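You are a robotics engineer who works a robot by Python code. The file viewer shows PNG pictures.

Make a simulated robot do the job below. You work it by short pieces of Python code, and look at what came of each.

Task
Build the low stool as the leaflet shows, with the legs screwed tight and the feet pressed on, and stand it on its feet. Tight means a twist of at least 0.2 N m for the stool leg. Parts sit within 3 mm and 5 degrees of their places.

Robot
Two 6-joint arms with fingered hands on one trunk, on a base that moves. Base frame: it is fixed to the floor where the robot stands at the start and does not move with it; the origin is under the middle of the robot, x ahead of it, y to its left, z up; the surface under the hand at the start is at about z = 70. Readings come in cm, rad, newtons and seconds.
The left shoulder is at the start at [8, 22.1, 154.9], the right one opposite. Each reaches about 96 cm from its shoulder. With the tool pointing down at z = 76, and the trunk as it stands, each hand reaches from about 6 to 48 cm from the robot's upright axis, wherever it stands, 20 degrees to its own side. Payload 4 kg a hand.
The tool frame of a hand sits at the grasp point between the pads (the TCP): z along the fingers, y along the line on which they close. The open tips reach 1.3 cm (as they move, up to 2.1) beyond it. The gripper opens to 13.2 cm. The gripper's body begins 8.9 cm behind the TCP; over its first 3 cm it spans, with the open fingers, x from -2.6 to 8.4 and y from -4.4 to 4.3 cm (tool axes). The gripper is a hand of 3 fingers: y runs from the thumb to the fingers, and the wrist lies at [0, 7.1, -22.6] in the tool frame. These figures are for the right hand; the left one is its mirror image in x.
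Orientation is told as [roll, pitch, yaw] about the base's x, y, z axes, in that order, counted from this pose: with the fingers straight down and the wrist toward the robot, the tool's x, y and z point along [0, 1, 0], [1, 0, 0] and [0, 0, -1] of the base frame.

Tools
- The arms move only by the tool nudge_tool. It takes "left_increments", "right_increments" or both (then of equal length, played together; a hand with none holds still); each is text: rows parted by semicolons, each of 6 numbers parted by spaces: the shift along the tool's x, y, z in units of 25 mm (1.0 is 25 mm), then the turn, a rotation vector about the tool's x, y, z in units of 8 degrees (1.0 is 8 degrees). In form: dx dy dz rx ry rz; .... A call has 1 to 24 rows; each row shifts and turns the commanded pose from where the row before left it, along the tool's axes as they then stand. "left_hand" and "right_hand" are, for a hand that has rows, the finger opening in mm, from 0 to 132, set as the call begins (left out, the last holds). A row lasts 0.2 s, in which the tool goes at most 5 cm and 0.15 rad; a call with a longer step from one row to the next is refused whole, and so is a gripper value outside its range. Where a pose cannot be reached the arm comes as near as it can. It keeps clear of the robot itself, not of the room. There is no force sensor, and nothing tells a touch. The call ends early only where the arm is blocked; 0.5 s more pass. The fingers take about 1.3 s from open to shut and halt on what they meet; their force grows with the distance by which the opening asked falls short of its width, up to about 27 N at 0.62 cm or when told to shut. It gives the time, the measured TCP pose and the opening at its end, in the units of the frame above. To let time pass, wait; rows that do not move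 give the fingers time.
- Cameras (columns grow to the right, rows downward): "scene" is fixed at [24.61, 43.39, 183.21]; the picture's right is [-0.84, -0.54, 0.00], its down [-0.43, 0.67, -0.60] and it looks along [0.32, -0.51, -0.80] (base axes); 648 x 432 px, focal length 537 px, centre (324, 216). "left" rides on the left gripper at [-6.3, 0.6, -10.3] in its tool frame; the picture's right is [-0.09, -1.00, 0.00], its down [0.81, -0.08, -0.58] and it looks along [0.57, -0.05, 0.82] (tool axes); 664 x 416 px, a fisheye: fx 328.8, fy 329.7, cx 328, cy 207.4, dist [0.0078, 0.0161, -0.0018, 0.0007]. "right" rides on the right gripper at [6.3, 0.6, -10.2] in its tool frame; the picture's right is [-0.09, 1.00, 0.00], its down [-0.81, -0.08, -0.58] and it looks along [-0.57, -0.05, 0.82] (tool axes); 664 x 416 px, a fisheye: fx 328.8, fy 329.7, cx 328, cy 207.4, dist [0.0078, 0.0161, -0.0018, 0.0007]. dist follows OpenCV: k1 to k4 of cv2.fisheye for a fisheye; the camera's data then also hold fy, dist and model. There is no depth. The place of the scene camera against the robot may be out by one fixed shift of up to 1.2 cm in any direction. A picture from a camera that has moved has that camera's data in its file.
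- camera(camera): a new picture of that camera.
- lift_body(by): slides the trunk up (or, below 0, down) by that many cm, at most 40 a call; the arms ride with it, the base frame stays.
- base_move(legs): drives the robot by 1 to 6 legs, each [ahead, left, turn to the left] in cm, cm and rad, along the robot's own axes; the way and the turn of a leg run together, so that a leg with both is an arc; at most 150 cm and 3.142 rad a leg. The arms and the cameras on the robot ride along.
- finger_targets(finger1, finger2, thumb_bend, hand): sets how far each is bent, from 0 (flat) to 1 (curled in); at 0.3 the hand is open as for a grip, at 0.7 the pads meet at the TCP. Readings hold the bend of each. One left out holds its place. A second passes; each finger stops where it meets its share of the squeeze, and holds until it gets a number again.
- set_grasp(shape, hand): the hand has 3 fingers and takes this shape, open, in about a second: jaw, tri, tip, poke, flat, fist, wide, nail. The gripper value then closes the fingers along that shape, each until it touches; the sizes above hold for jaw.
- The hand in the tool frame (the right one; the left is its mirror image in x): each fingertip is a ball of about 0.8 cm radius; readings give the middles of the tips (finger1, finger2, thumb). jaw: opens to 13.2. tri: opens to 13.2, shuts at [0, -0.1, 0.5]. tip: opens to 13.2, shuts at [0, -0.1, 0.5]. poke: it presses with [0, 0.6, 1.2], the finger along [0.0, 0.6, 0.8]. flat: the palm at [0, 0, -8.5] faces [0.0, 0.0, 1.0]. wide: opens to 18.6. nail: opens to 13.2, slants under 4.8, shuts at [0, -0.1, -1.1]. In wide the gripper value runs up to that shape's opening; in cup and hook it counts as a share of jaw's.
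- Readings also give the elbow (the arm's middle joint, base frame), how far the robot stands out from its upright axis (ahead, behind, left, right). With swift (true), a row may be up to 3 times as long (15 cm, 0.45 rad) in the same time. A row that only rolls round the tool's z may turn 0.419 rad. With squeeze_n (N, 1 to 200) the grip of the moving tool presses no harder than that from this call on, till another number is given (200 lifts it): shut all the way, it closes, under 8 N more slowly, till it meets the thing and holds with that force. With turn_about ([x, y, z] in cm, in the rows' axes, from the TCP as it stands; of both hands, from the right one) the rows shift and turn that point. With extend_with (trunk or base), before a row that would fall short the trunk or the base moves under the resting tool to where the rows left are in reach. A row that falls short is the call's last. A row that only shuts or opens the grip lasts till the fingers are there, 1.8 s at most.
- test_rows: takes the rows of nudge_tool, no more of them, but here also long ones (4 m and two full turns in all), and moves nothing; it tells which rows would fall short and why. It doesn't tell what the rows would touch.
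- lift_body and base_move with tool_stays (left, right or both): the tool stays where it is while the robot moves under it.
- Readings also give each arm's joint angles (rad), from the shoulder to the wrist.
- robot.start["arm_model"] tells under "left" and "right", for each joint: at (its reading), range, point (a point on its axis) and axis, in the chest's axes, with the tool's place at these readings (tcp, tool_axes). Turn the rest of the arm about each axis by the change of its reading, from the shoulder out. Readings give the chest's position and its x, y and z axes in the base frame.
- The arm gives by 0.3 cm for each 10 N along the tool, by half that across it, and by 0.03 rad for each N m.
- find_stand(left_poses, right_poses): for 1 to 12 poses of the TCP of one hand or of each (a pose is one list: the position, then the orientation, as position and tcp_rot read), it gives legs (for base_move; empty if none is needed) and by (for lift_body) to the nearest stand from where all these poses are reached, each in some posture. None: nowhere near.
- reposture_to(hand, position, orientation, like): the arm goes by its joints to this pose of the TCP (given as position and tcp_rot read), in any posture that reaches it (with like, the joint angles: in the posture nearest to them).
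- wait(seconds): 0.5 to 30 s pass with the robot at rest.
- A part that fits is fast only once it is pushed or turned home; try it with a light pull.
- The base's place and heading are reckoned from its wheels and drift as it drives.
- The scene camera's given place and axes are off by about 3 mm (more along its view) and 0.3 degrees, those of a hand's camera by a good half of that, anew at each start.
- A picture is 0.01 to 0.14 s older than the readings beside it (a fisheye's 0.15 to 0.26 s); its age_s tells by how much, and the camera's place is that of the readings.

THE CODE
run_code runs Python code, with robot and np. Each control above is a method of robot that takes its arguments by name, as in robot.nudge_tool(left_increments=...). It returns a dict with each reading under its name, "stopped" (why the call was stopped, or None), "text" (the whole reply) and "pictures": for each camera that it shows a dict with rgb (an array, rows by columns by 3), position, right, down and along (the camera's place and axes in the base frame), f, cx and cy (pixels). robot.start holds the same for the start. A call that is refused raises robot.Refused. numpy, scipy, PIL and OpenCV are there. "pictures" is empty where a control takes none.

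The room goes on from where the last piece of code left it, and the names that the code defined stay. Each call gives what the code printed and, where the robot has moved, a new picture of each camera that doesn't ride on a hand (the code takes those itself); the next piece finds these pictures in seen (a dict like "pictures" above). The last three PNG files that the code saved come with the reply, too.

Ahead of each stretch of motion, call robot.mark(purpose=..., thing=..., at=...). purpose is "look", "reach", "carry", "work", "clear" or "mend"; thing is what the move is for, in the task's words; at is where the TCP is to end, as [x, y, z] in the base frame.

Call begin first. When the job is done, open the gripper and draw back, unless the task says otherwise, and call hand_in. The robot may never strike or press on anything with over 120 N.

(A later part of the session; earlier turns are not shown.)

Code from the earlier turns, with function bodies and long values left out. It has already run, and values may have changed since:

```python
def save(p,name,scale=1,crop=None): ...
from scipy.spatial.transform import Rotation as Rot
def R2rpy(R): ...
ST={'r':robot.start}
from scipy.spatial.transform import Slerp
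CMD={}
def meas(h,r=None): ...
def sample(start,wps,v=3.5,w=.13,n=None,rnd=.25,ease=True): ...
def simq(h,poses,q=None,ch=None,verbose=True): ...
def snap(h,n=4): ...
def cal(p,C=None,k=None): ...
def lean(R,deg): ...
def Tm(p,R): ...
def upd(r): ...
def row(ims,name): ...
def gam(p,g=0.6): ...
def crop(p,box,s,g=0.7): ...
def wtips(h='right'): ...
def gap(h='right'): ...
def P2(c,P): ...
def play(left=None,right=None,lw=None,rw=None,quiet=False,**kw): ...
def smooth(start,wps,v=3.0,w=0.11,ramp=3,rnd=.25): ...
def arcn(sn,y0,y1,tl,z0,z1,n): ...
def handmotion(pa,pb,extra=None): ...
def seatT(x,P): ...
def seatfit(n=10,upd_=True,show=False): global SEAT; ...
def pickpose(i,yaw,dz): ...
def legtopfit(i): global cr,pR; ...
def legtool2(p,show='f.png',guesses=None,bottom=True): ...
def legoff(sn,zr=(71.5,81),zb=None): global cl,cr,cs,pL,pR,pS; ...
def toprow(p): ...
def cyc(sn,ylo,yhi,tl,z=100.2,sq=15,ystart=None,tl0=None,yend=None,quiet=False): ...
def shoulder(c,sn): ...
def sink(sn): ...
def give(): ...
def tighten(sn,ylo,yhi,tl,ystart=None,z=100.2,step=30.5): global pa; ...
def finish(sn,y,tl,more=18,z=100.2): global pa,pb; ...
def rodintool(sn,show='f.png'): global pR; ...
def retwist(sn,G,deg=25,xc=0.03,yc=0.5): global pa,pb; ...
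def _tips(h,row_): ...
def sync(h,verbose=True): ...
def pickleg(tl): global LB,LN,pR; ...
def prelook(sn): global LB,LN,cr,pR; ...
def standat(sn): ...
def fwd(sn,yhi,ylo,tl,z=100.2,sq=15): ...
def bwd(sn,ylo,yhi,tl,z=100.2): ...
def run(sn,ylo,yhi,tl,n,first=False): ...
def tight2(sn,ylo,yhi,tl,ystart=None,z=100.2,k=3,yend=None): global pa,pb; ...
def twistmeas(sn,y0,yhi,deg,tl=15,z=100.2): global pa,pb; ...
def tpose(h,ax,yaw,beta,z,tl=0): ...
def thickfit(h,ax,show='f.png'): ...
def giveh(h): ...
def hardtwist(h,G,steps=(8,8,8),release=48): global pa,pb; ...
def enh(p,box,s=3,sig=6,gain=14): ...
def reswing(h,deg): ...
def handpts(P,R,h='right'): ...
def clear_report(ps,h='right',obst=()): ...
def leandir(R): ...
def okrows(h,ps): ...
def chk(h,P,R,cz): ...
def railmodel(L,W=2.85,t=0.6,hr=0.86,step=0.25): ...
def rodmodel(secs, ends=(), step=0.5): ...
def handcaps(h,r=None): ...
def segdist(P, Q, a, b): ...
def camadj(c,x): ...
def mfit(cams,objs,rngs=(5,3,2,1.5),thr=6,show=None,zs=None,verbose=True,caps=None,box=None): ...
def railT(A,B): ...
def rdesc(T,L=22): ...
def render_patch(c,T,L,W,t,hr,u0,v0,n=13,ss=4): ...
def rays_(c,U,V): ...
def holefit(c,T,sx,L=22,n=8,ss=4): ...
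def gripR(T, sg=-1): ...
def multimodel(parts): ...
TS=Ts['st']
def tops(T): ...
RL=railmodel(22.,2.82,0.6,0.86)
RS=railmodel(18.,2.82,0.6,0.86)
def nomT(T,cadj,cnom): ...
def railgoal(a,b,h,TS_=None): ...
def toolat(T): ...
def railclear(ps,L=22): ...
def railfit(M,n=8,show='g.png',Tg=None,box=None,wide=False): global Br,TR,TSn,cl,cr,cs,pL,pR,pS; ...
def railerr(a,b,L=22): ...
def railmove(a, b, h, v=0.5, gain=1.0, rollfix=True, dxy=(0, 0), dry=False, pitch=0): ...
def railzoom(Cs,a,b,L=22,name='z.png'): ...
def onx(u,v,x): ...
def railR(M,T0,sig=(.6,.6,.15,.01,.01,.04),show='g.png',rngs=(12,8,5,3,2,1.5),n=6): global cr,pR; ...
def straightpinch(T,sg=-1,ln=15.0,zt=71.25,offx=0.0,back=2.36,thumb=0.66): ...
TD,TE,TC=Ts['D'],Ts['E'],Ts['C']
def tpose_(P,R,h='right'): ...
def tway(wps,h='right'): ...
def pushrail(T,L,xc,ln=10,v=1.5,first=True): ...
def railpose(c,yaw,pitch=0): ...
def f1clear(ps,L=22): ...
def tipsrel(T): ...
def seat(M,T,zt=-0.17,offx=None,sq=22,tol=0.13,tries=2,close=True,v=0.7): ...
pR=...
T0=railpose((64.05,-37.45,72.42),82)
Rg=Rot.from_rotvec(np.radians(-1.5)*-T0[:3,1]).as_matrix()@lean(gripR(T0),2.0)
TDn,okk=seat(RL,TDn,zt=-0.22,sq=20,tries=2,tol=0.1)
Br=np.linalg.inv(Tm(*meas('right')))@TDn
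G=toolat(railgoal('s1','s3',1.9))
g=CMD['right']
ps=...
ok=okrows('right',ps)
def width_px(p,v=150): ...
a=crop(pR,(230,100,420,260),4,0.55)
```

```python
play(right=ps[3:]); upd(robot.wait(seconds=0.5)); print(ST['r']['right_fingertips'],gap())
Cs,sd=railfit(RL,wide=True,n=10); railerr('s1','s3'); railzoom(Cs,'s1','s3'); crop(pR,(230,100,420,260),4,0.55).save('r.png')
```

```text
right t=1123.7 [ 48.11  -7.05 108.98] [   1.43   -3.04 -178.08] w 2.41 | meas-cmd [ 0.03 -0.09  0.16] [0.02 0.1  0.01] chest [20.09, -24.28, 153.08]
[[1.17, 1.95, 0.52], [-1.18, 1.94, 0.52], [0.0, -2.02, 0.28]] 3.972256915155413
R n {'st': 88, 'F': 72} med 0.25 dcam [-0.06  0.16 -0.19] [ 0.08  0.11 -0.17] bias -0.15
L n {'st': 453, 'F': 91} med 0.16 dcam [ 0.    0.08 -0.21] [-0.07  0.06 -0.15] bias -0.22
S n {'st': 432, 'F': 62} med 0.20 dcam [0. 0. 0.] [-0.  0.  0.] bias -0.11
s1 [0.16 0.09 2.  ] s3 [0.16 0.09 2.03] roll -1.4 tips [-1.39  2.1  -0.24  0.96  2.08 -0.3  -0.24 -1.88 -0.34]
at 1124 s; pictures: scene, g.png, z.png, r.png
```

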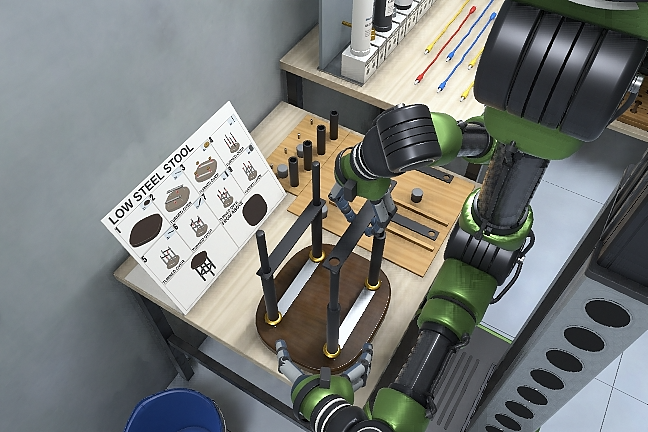

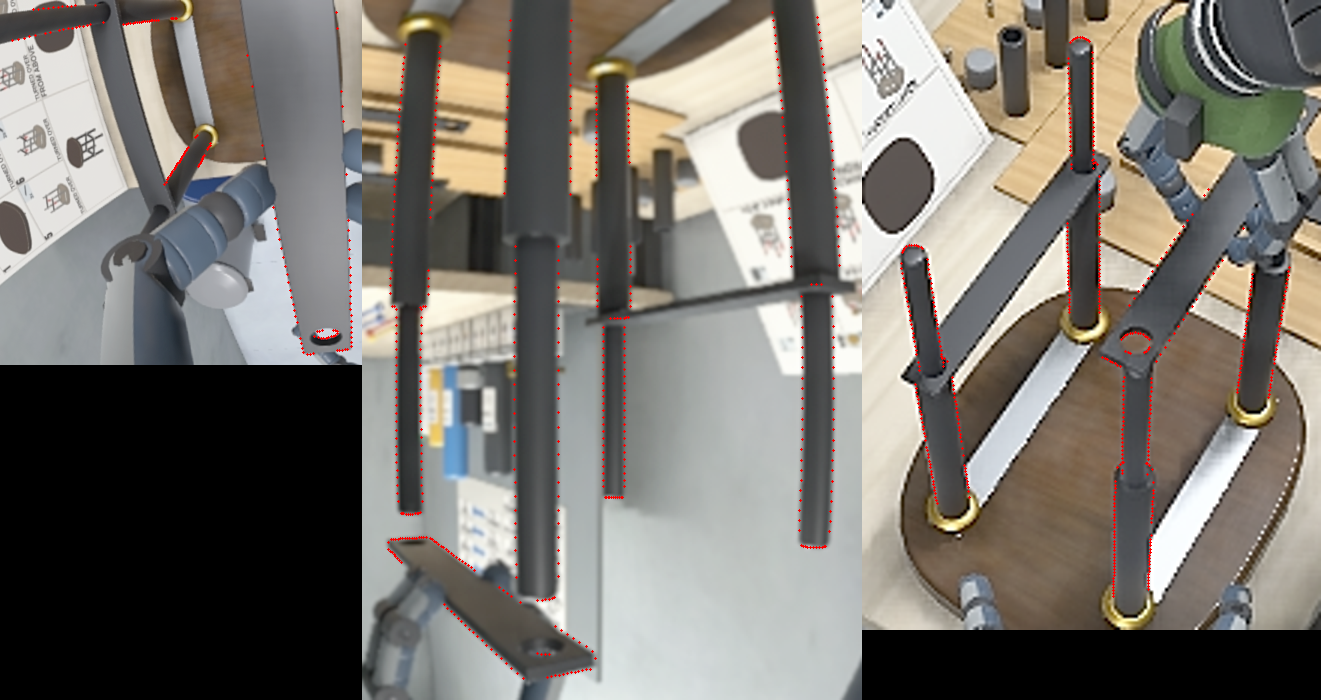

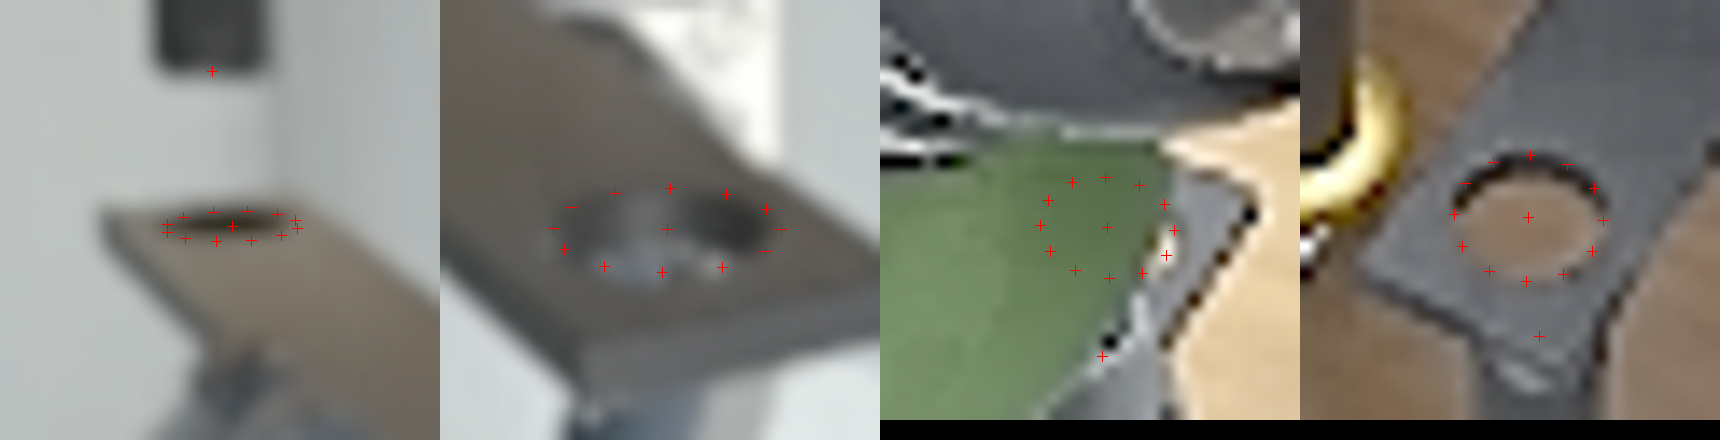

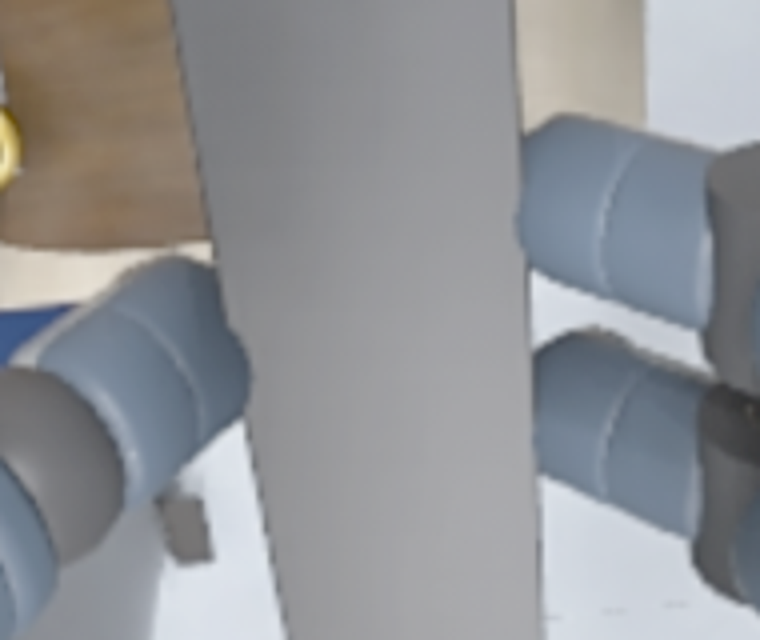

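```python
railmove('s1','s3',0.6)
Cs,sd=railfit(RL,n=12); railerr('s1','s3'); railzoom(Cs,'s1','s3')
```

```text
right t=1125.5 [ 48.02  -6.88 107.58] [   1.49   -4.07 -178.08] w 2.41 | meas-cmd [0.08 0.18 0.17] [ 0.1  -0.23  0.01] chest [20.09, -24.29, 153.08]
R n {'st': 99, 'F': 79} med 0.23 dcam [-0.13  0.09 -0.09] [ 0.    0.16 -0.18] bias -0.12
L n {'st': 445, 'F': 80} med 0.17 dcam [ 0.01  0.14 -0.2 ] [-0.06  0.07 -0.17] bias -0.21
S n {'st': 419, 'F': 54} med 0.22 dcam [0. 0. 0.] [-0.  0.  0.] bias -0.12
s1 [-0.07  0.13  0.6 ] s3 [-0.09  0.13  0.6 ] roll -0.4 tips [-1.24  1.98 -0.26  1.11  1.96 -0.32 -0.1  -2.   -0.35]
at 1126 s; pictures: scene, g.png, z.png
```

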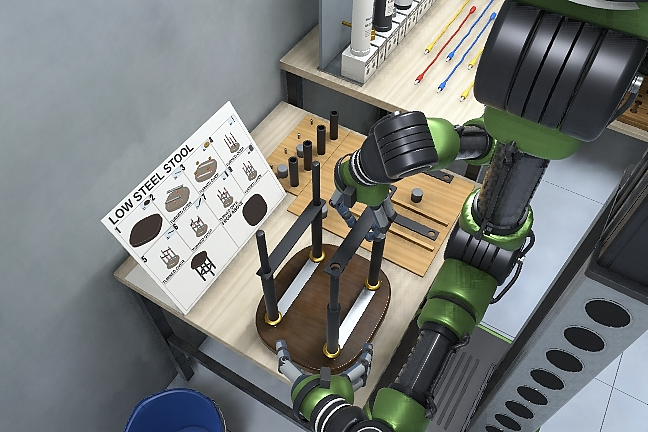

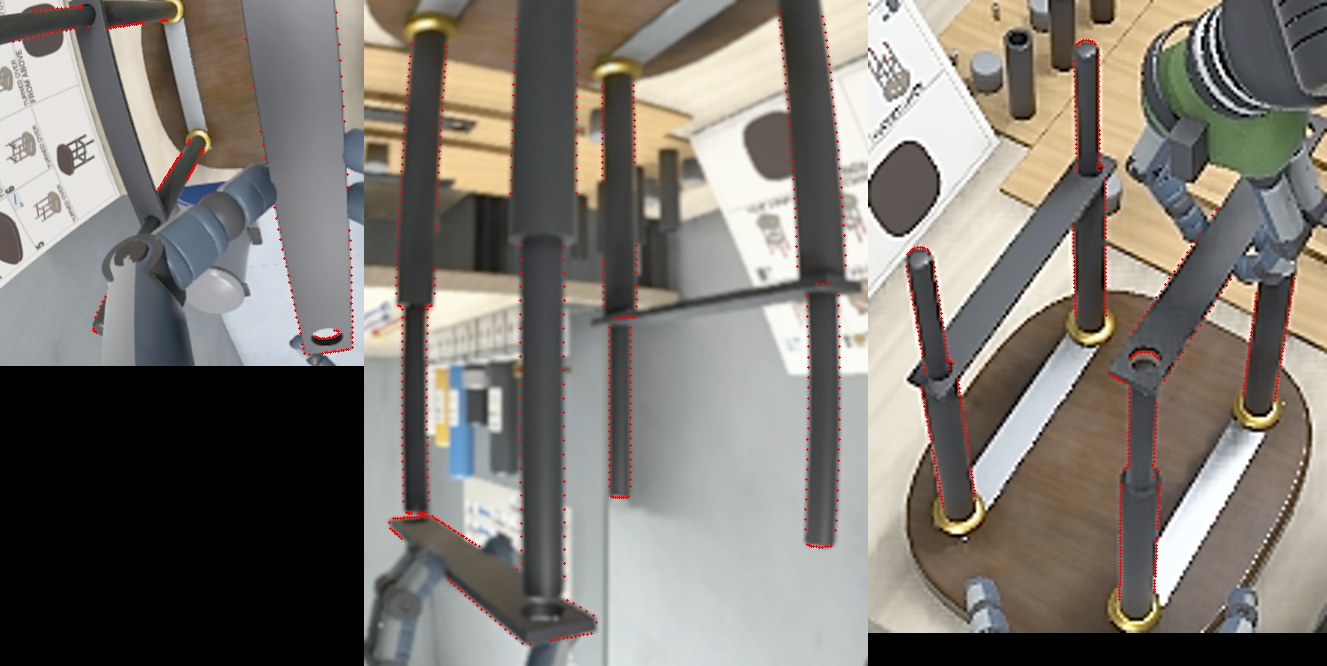

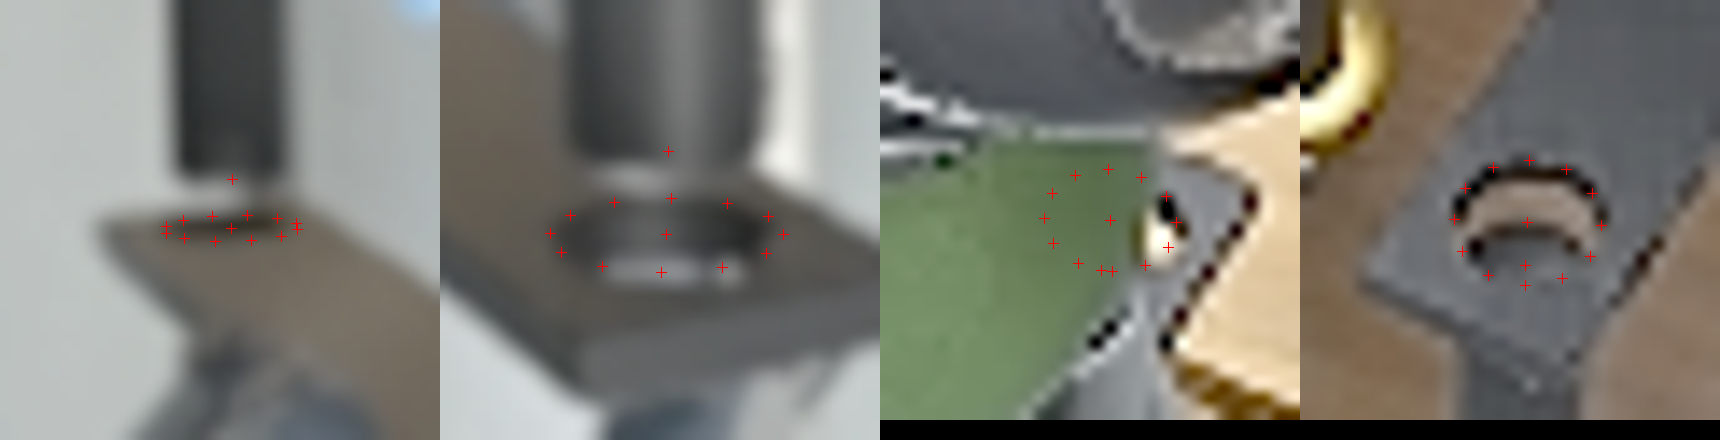

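```python
g=CMD['right']; G=(g[0]+[0.06,-0.12,-0.38],g[1]); play(right=[(g[0]+[0.06,-0.12,-0.15],g[1]),G,G]); upd(robot.wait(seconds=0.5))
Cs,sd=railfit(RL,n=12,show=None); railerr('s1','s3'); railzoom(Cs,'s1','s3','z2.png')
def errs(a,b,L):
    t=tops(TSn); return (TR@[-(L/2-1.5),0,-.3,1])[:3]-t[a],(TR@[L/2-1.5,0,-.3,1])[:3]-t[b]
ea,eb=errs('s1','s3',22); em=(ea+eb)/2
if max(np.hypot(*ea[:2]),np.hypot(*eb[:2]))<0.16:
    g=CMD['right']; d=-0.7*em*[1,1,0]; ps=sample(g,[(g[0]+d+[0,0,-0.25],g[1]),(g[0]+d+[0,0,-1.1],g[1])],v=0.3,rnd=0,ease=False); play(right=ps+[ps[-1]]); upd(robot.wait(seconds=0.5)); print(ST['r']['right_fingertips'],gap())
    Cs,sd=railfit(RL,n=8,wide=True); railerr('s1','s3'); railzoom(Cs,'s1','s3')
```

```text
right t=1126.7 [ 48.08  -7.12 107.14] [   1.49   -4.07 -178.08] w 2.41 | meas-cmd [0.08 0.06 0.11] [ 0.1  -0.23  0.01] chest [20.09, -24.29, 153.08]
R n {'st': 96, 'F': 73} med 0.23 dcam [-0.07  0.03 -0.25] [ 0.13  0.08 -0.06] bias -0.14
L n {'st': 437, 'F': 63} med 0.18 dcam [ 0.03  0.13 -0.2 ] [-0.05  0.05 -0.2 ] bias -0.22
S n {'st': 418, 'F': 50} med 0.21 dcam [0. 0. 0.] [-0. -0.  0.] bias -0.12
s1 [0.06 0.04 0.2 ] s3 [0.06 0.04 0.23] roll -0.4 tips [-1.35  2.06 -0.26  1.    2.04 -0.32 -0.19 -1.92 -0.36]
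Traceback (most recent call last):
  File "code358", line 2, in <module>
    Cs,sd=railfit(RL,n=12,show=None); railerr('s1','s3'); railzoom(Cs,'s1','s3','z2.png')
                                                          ~~~~~~~~^^^^^^^^^^^^^^^^^^^^^^^
  File "code311", line 11, in railzoom
    Hc=(TR@[sx*(L/2-1.5),0,-.3 if k=='L' else .3,1])[:3]
                ~^~
TypeError: unsupported operand type(s) for /: 'str' and 'int'
at 1127 s; pictures: scene
```

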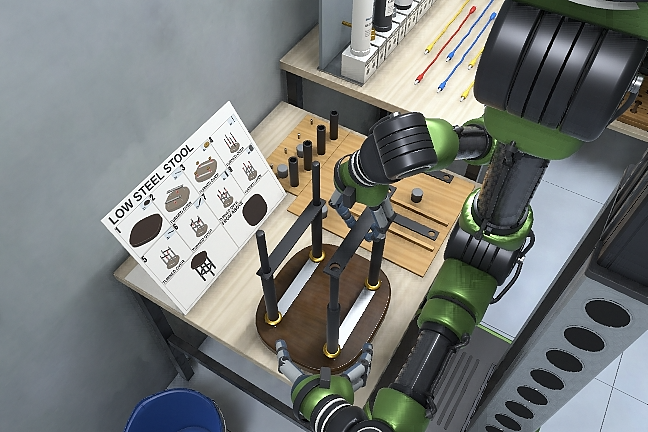

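```python
def errs(a,b,L):
    t=tops(TSn); return (TR@[-(L/2-1.5),0,-.3,1])[:3]-t[a],(TR@[L/2-1.5,0,-.3,1])[:3]-t[b]
def thread(M,a,b,L,dz=1.1):
    ea,eb=errs(a,b,L); em=(ea+eb)/2
    if max(np.hypot(*ea[:2]),np.hypot(*eb[:2]))<0.16:
        g=CMD['right']; d=-0.7*em*[1,1,0]; ps=sample(g,[(g[0]+d+[0,0,-0.25],g[1]),(g[0]+d+[0,0,-dz],g[1])],v=0.3,rnd=0,ease=False); play(right=ps+[ps[-1]]); upd(robot.wait(seconds=0.5)); print(ST['r']['right_fingertips'],gap())
        Cs,sd=railfit(M,n=8,wide=True); railerr(a,b,L); railzoom(Cs,a,b,L)
    else: print('not aligned')
thread(RL,'s1','s3',22)
Bi=np.linalg.inv(Br)
for p in ([8.4,0.6,-8.9],[8.4,0.6,-12.5],[-2.8,0,-13]): print((Bi@np.r_[p,1])[:3])
```

```text
right t=1128.4 [ 47.94  -6.99 106.04] [   1.43   -4.07 -178.13] w 2.41 | meas-cmd [-0.01  0.21  0.11] [ 0.16 -0.23 -0.05] chest [20.01, -24.19, 153.11]
[[1.17, 1.95, 0.52], [-1.18, 1.94, 0.52], [0.0, -2.02, 0.28]] 3.972256915155413
R n {'st': 89, 'F': 55} med 0.37 dcam [-0.05  0.39 -0.45] [ 0.04 -0.21  0.07] bias 0.46
L n {'st': 430, 'F': 70} med 0.19 dcam [ 0.   -0.03 -0.27] [-0.26  0.06 -0.14] bias -0.21
S n {'st': 411, 'F': 39} med 0.20 dcam [ 0. -0.  0.] [-0. -0.  0.] bias -0.10
s1 [-0.11 -0.13 -1.55] s3 [ 0.08 -0.17 -0.19] roll -0.1 tips [-1.13  2.06 -0.25  1.21  2.06 -0.47  0.05 -1.91 -0.41]
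[-7.45 -0.    9.68]
[-7.12 -0.27 13.25]
[ 4.08 -0.85 12.67]
at 1129 s; pictures: scene, g.png, z.png
```

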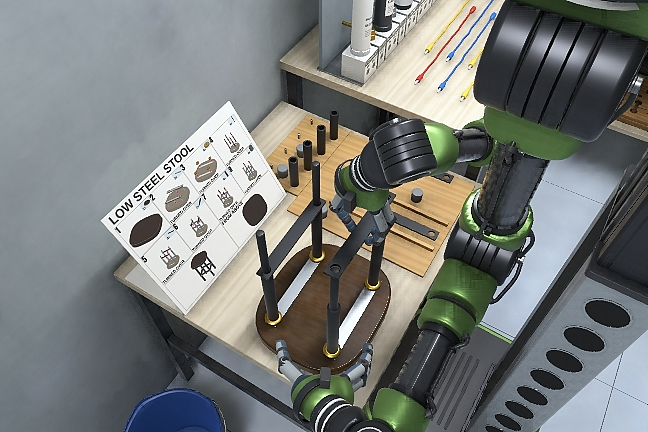

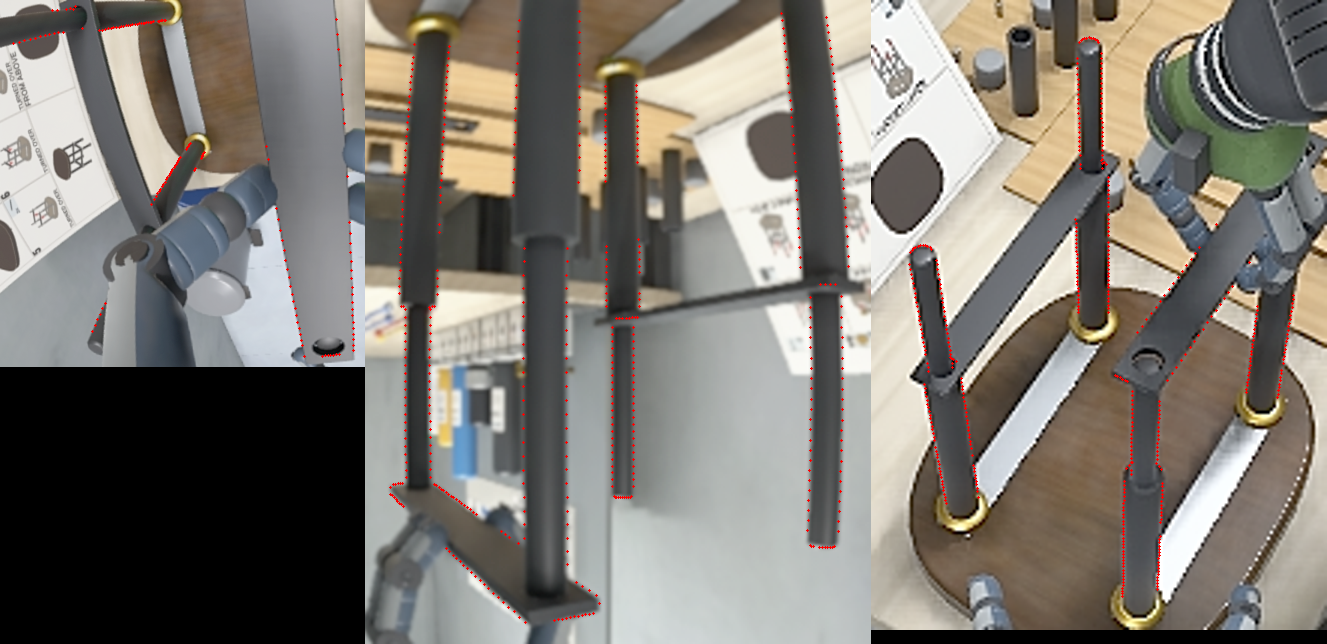

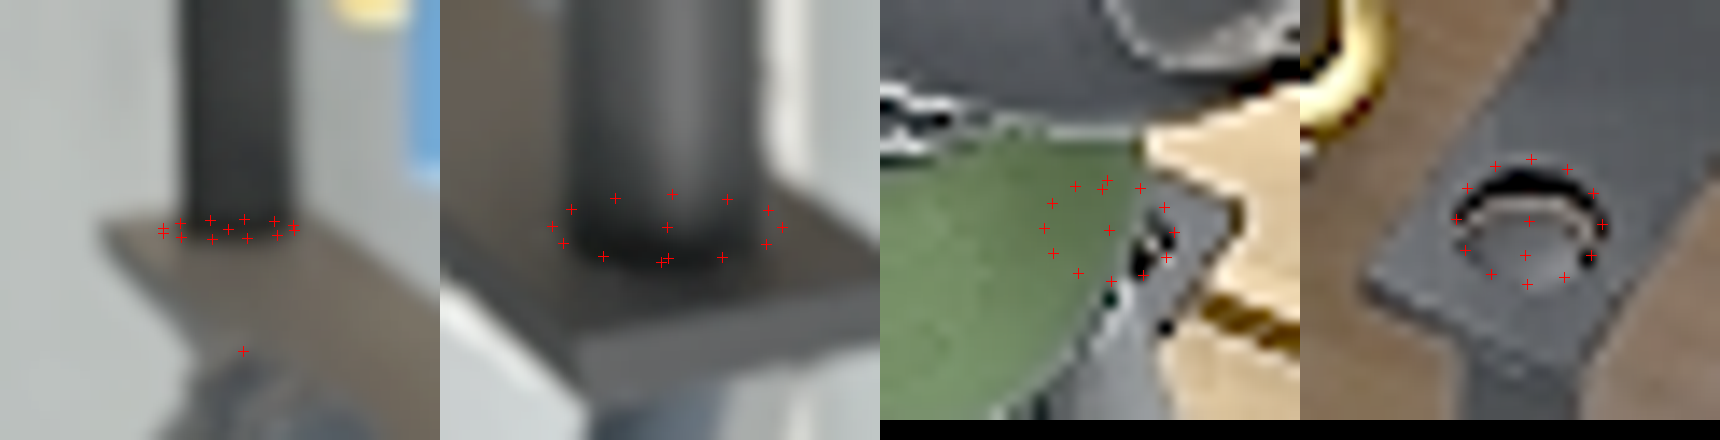

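```python
pR=snap('right',20); pS=snap('scene',20); pL=snap('left',16)
u=P2(cal(pS),tops(TSn)['s3'])[0].round().astype(int); v=P2(cal(pL),tops(TSn)['s3'])[0].round().astype(int)
row([crop(pR,(318,318,372,362),12,0.7),crop(pS,(u[0]-12,u[1]-14,u[0]+12,u[1]+10),22,0.7),crop(pL,(v[0]-24,v[1]-20,v[0]+28,v[1]+24),12,0.55)],'z.png')
```

```text
at 1129 s; pictures: z.png
```

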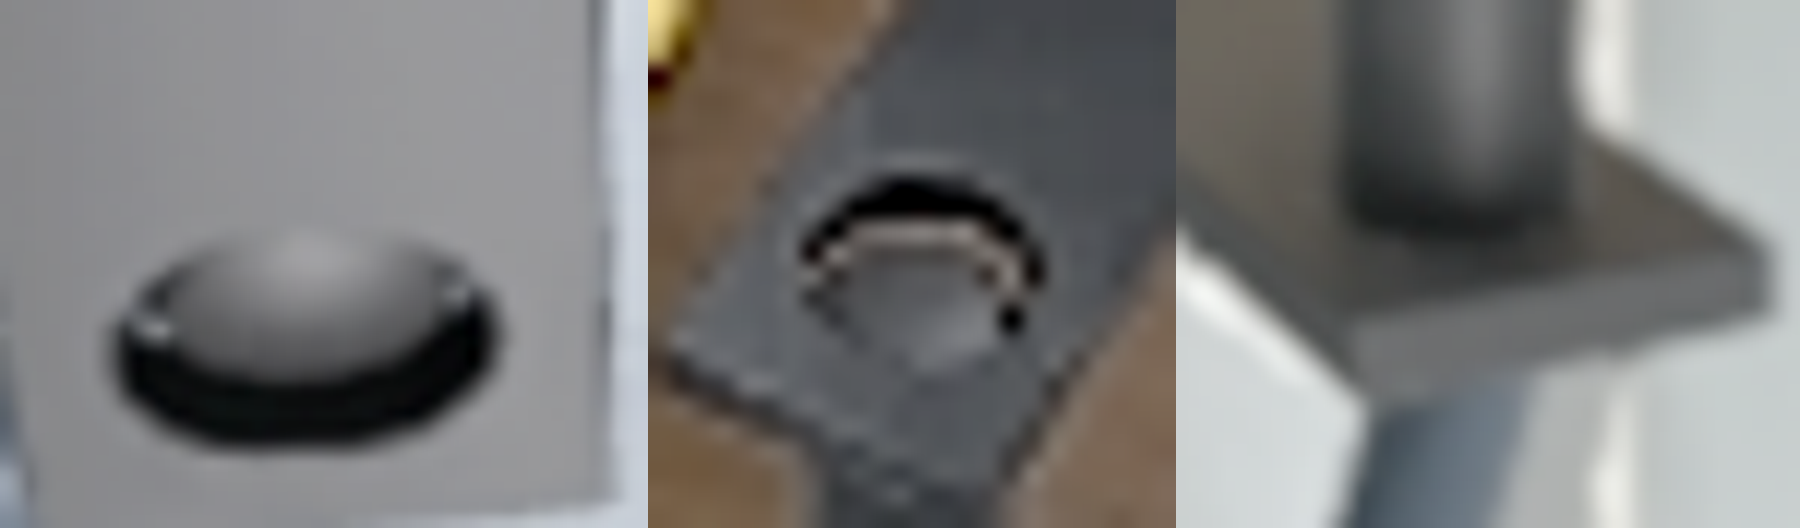

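```python
g=CMD['right']; piv=tops(TSn)['s3']; Q=Rot.from_rotvec(np.radians(1.6)*TR[:3,1]).as_matrix()
G=(piv+Q@(g[0]-piv)+0.17*TR[:3,0],Q@g[1]); print(G[0]-g[0])
ps=sample(g,[G],n=3); play(right=ps+[G]); upd(robot.wait(seconds=0.5)); print(ST['r']['right_fingertips'],gap())
Cs,sd=railfit(RL,n=10,wide=True,show=None); railerr('s1','s3')
row([crop(pR,(318,318,372,362),12,0.7),crop(pS,(u[0]-12,u[1]-14,u[0]+12,u[1]+10),22,0.7),crop(pL,(v[0]-24,v[1]-20,v[0]+28,v[1]+24),12,0.55)],'z.png')
```

```text
[-0.01  0.16  0.29]
right t=1129.9 [ 47.87  -6.91 106.24] [   2.98   -4.41 -178.08] w 2.4 | meas-cmd [-0.08  0.13  0.02] [0.2  0.11 0.13] chest [20.07, -24.33, 153.02]
[[1.15, 1.8, 0.5], [-1.18, 1.94, 0.52], [0.01, -2.03, 0.38]] 3.9021660651489447
R n {'st': 130, 'F': 55} med 0.22 dcam [-0.12  0.06 -0.21] [ 0.02  0.   -0.17] bias -0.02
L n {'st': 425, 'F': 45} med 0.16 dcam [ 0.03  0.05 -0.2 ] [-0.12  0.05 -0.2 ] bias -0.19
S n {'st': 395, 'F': 36} med 0.23 dcam [ 0. -0.  0.] [-0.  0.  0.] bias -0.12
s1 [-0.09  2.11 -0.68] s3 [-0.11  2.1  -1.12] roll 0.5 tips [-3.24  2.03 -0.12 -0.91  2.15 -0.2  -2.12 -1.81 -0.3 ]
at 1130 s; pictures: scene, z.png
```

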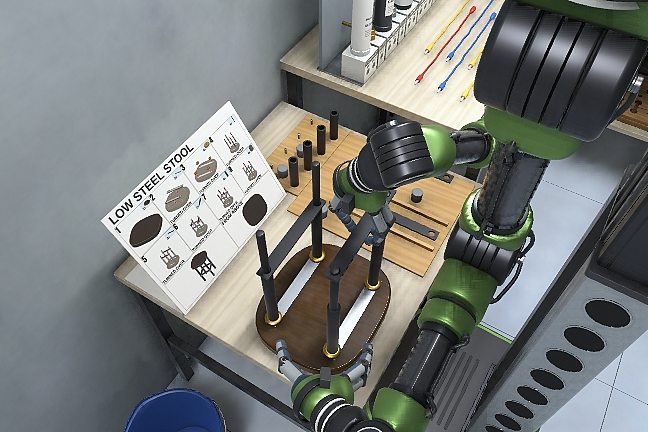

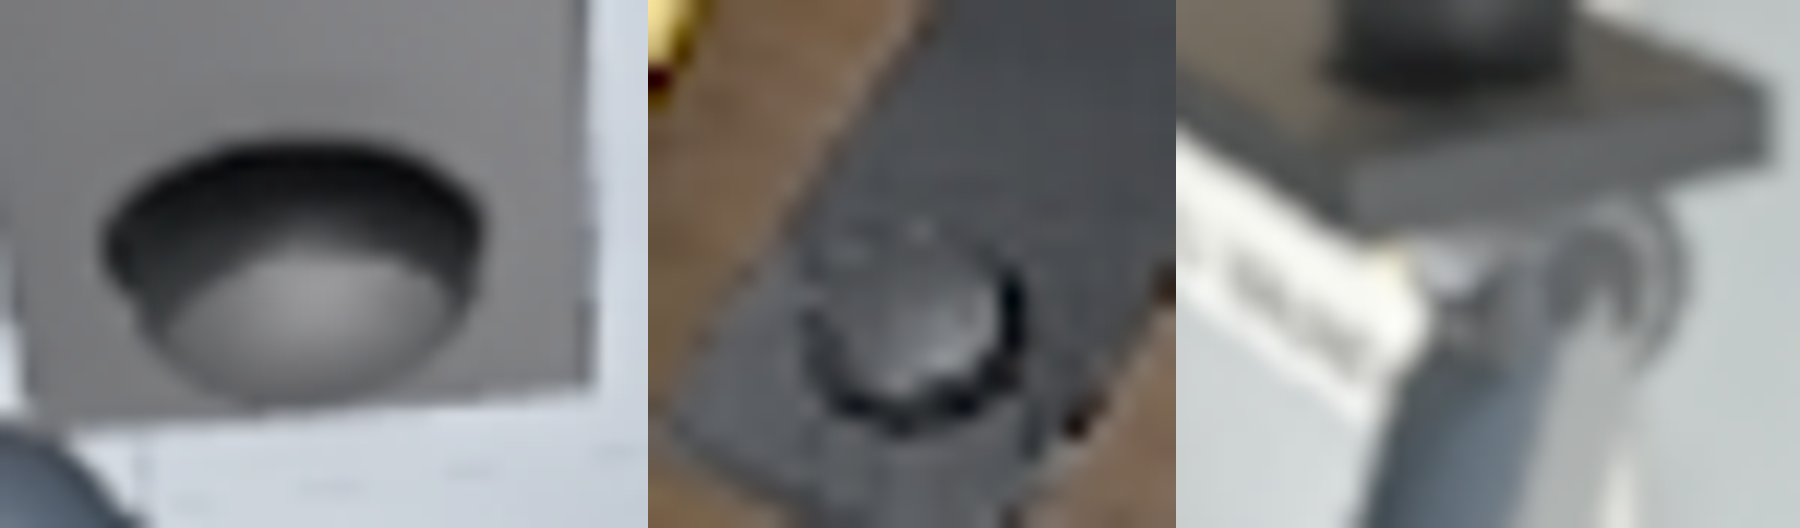

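```python
g=CMD['right']; ps=smooth(g,[(g[0]+[0.08,-0.05,-11.9],g[1])],v=1.2,ramp=2); print(okrows('right',ps),[round(g[0][2]-p[0][2],1) for p in ps])
k=[i for i,p in enumerate(ps) if g[0][2]-p[0][2]<7.6][-1]+1
play(right=ps[:k]); pL=snap('left',6); pR=snap('right',3); w=P2(cal(pL),tops(TS)['s1'])[0].round().astype(int); row([crop(pL,(w[0]-50,w[1]-70,w[0]+70,w[1]+50),7,0.55),crop(pR,(200,0,460,400),2,0.6)],'z.png'); print(ST['r']['right_fingertips'],gap()); rest=ps[k:]
```

```text
True [np.float64(0.4), np.float64(1.2), np.float64(2.4), np.float64(3.6), np.float64(4.8), np.float64(6.0), np.float64(7.1), np.float64(8.3), np.float64(9.5), np.float64(10.7), np.float64(11.5), np.float64(11.9)]
right t=1132.3 [48.03 -6.87 99.28] [   2.98   -4.41 -178.13] w 2.42 | meas-cmd [0.03 0.2  0.2 ] [0.2  0.11 0.07] chest [20.01, -24.12, 153.1]
[[1.21, 1.84, 0.33], [-1.21, 1.72, 0.55], [0.01, -2.03, 0.38]] 3.810472411657116
at 1132 s; pictures: scene, z.png
```

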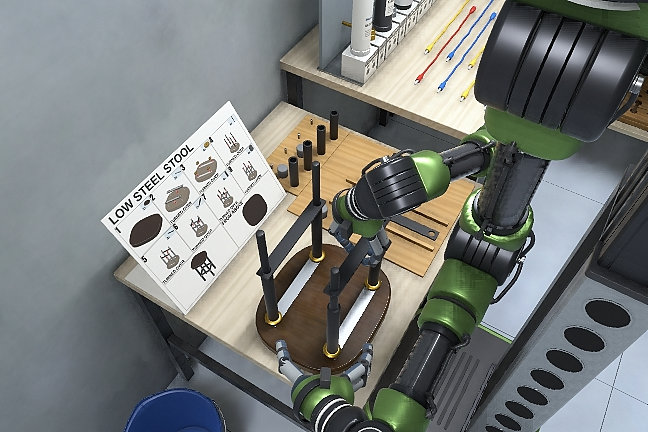

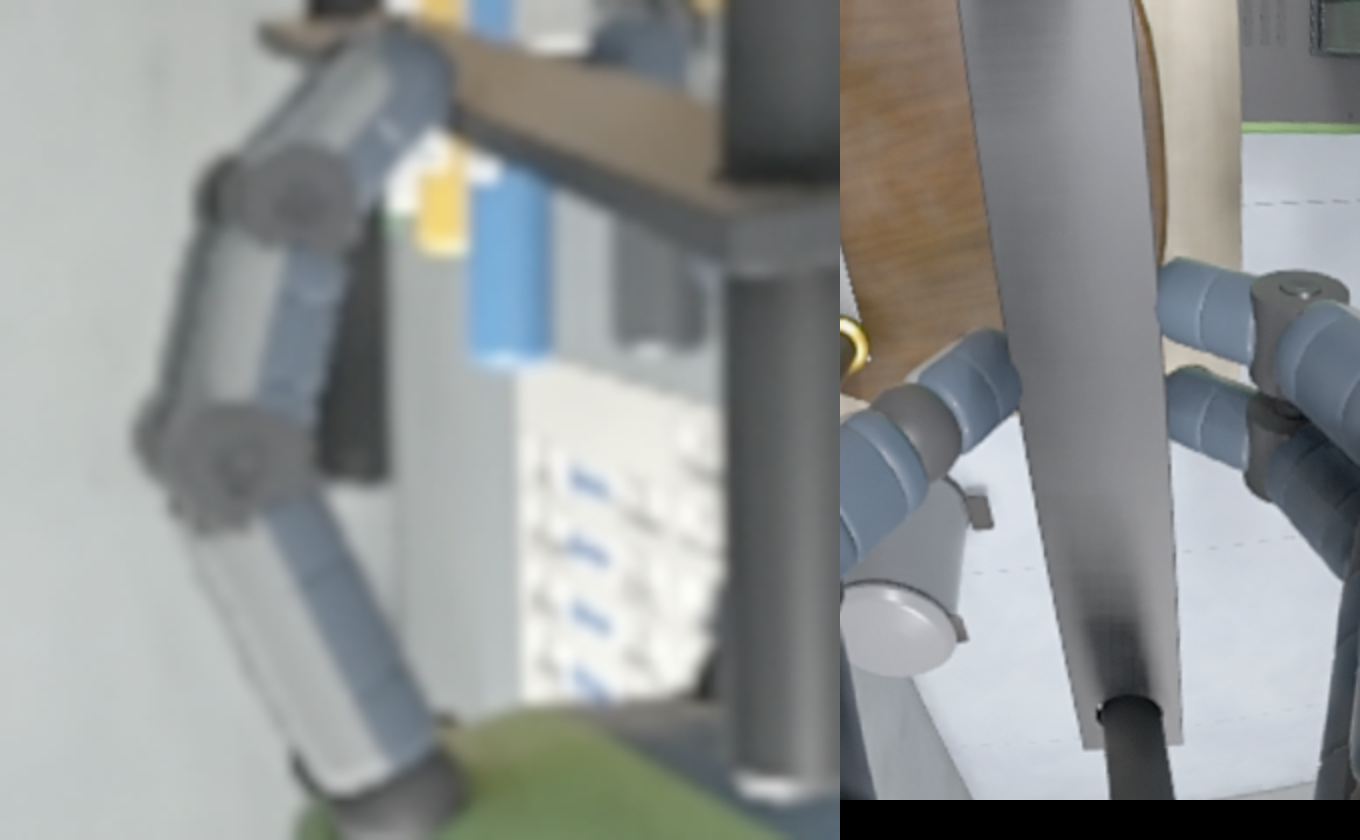

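```python
g=CMD['right']; end=(rest[-1][0]+[0,0.05,0],rest[-1][1]); mid=(g[0]+[0,0.05,-2.4],g[1])
play(right=sample(g,[mid],v=0.7,ease=False))
if (meas('right')[0]-CMD['right'][0])[2]<0.35:
    play(right=sample(mid,[end],v=1.0)+[end]); upd(robot.wait(seconds=0.5))
print(ST['r']['right_fingertips'],gap()); pL=snap('left',6); save(gam(pL,.7),'l.png',2)
```

```text
right t=1133.6 [48.01 -6.89 96.86] [   3.21   -4.47 -178.08] w 2.42 | meas-cmd [0.01 0.13 0.18] [-0.03  0.16  0.14] chest [20.02, -24.17, 153.09]
right t=1134.7 [48.11 -6.99 94.65] [   3.21   -4.47 -178.19] w 2.42 | meas-cmd [0.08 0.05 0.33] [-0.03  0.16  0.03] chest [20.01, -24.17, 153.09]
[[1.19, 1.77, 0.39], [-1.17, 1.91, 0.49], [-0.03, -2.05, 0.47]] 3.8901156795139133
at 1135 s; pictures: scene, l.png
```

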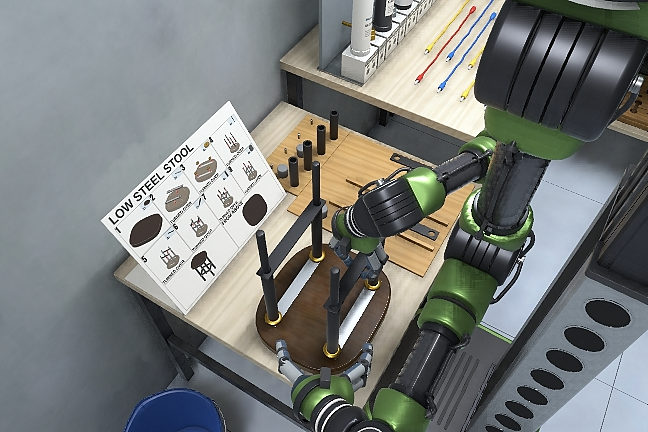

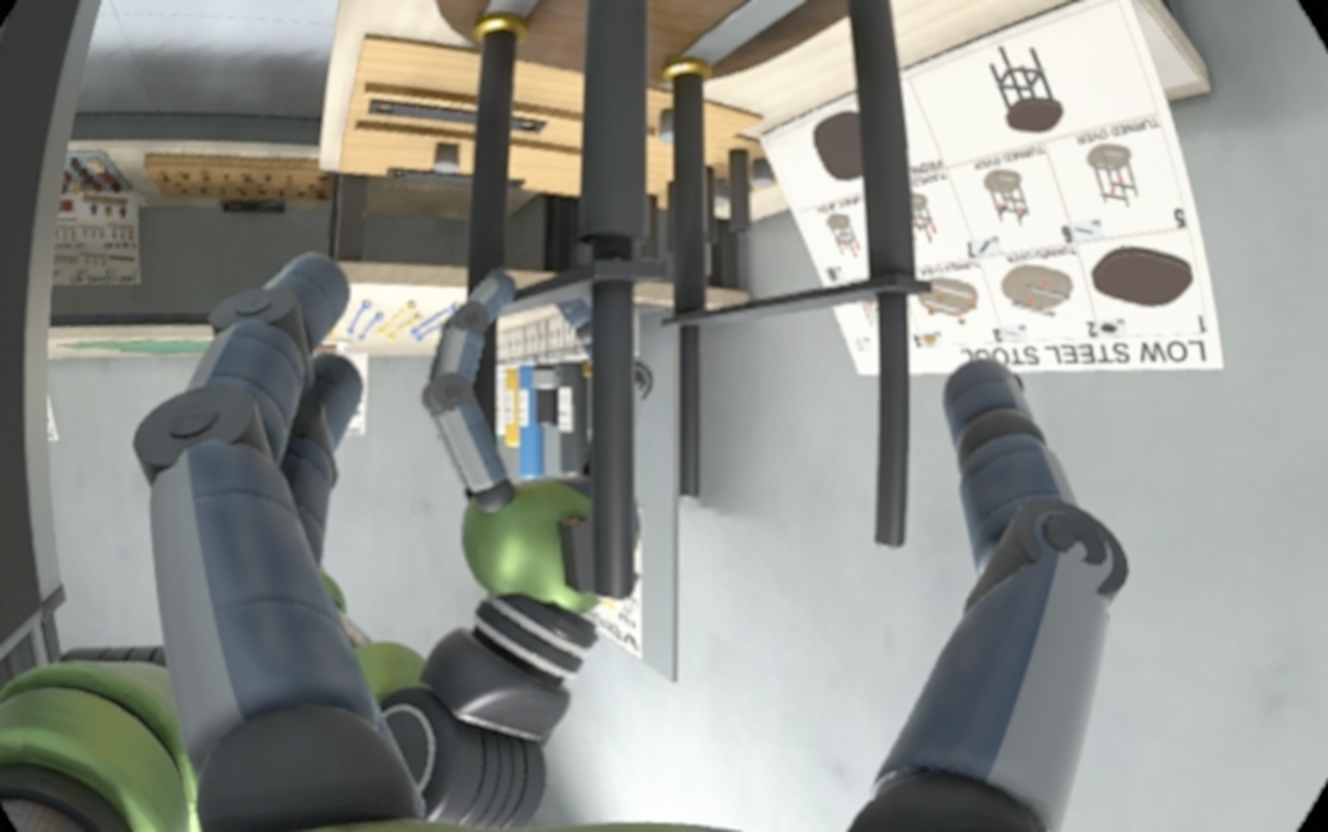

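```python
robot.mark(purpose='clear',thing='long rail',at=[48,-7,110])
g=CMD['right']; play(right=[(g[0]+[0,0,-0.15],g[1])]*2,rw=42,squeeze_n=12)
pS=snap('scene',6); cs=cal(pS)
g=CMD['right']; ax=TC[:3,0]*[1,1,0]; ax/=np.linalg.norm(ax); Rp=gripR(railT(-ax,ax)); Rm=Slerp([0,1],Rot.from_matrix([g[1],Rp]))
Pp=np.r_[TC[:2,3],75.0]+(9+0.8+1.2+0.7)*ax
ps=smooth(g,[(g[0]+[0,0,15.5],g[1]),(np.array([52,-26,110.]),Rm(.25).as_matrix()),(np.array([58,-37,90.]),Rm(.85).as_matrix()),(Pp,Rp)],v=3.4,w=.12,ramp=2,rnd=.3)
simq('right',ps); clear_report(ps[5:],'right',[(k,v,106.5) for k,v in tops(TS).items()]); ok=okrows('right',ps); print(len(ps))
if ok:
    play(right=ps[:6],quiet=True)
    robot.mark(purpose='reach',thing='short rail',at=[float(Pp[0]),float(Pp[1]),72.2])
    play(right=ps[6:],rw=0); upd(robot.wait(seconds=0.5))
    print(ST['r']['right_fingertips']); TCn=railR(RS,TC,sig=(.5,.5,.15,.005,.005,.03),rngs=(10,6,4,2,1.5)); rdesc(TCn,18)
pL=snap('left',8); save(gam(pR,0.7),'r.png',1.5); save(gam(pL,0.7),'l.png',1.5)
```

```text
right t=1136.3 [48.05 -7.09 94.18] [   3.09   -4.41 -178.08] w 4.05 | meas-cmd [ 0.02 -0.05  0.01] [0.09 0.11 0.13] chest [19.96, -24.25, 153.07]
right 25 rows; err 0.00 margin (0.074, 'row', 9, 'joint', 4) max dq 0.18 q [-0.43  0.14  0.95 -0.64 -1.44 -0.98]
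hand box [ 37.76 -44.32  73.5 ] [ 66.95  -3.08 133.9 ]
   s1 2.6   s2 9.8   s3 12.1   s4 15.5
25
right t=1142.5 [ 62.15 -37.96  74.96] [ 0.06  0.34 91.56] w 0.0 | meas-cmd [-0.02 -0.14 -0.04] [-0.35  0.05 -0.27] chest [20.0, -24.36, 153.18]
[[1.12, 0.48, 0.39], [-1.15, 0.28, 0.4], [0.03, -0.2, 0.31]]
R n {'F': 18} med 0.23 dcam [0. 0. 0.] [-0. -0.  0.] bias -0.01
tips in rail [10.7   0.33  3.5  12.97  0.12  3.49 11.78 -0.35  3.59]
holes [ 42.86 -38.49  71.07] [ 57.85 -37.96  71.07] mid [ 50.35 -38.22  71.07] yaw 2.01 pitch -0.02 roll 0.01
at 1144 s; pictures: scene, g.png, r.png, l.png
```

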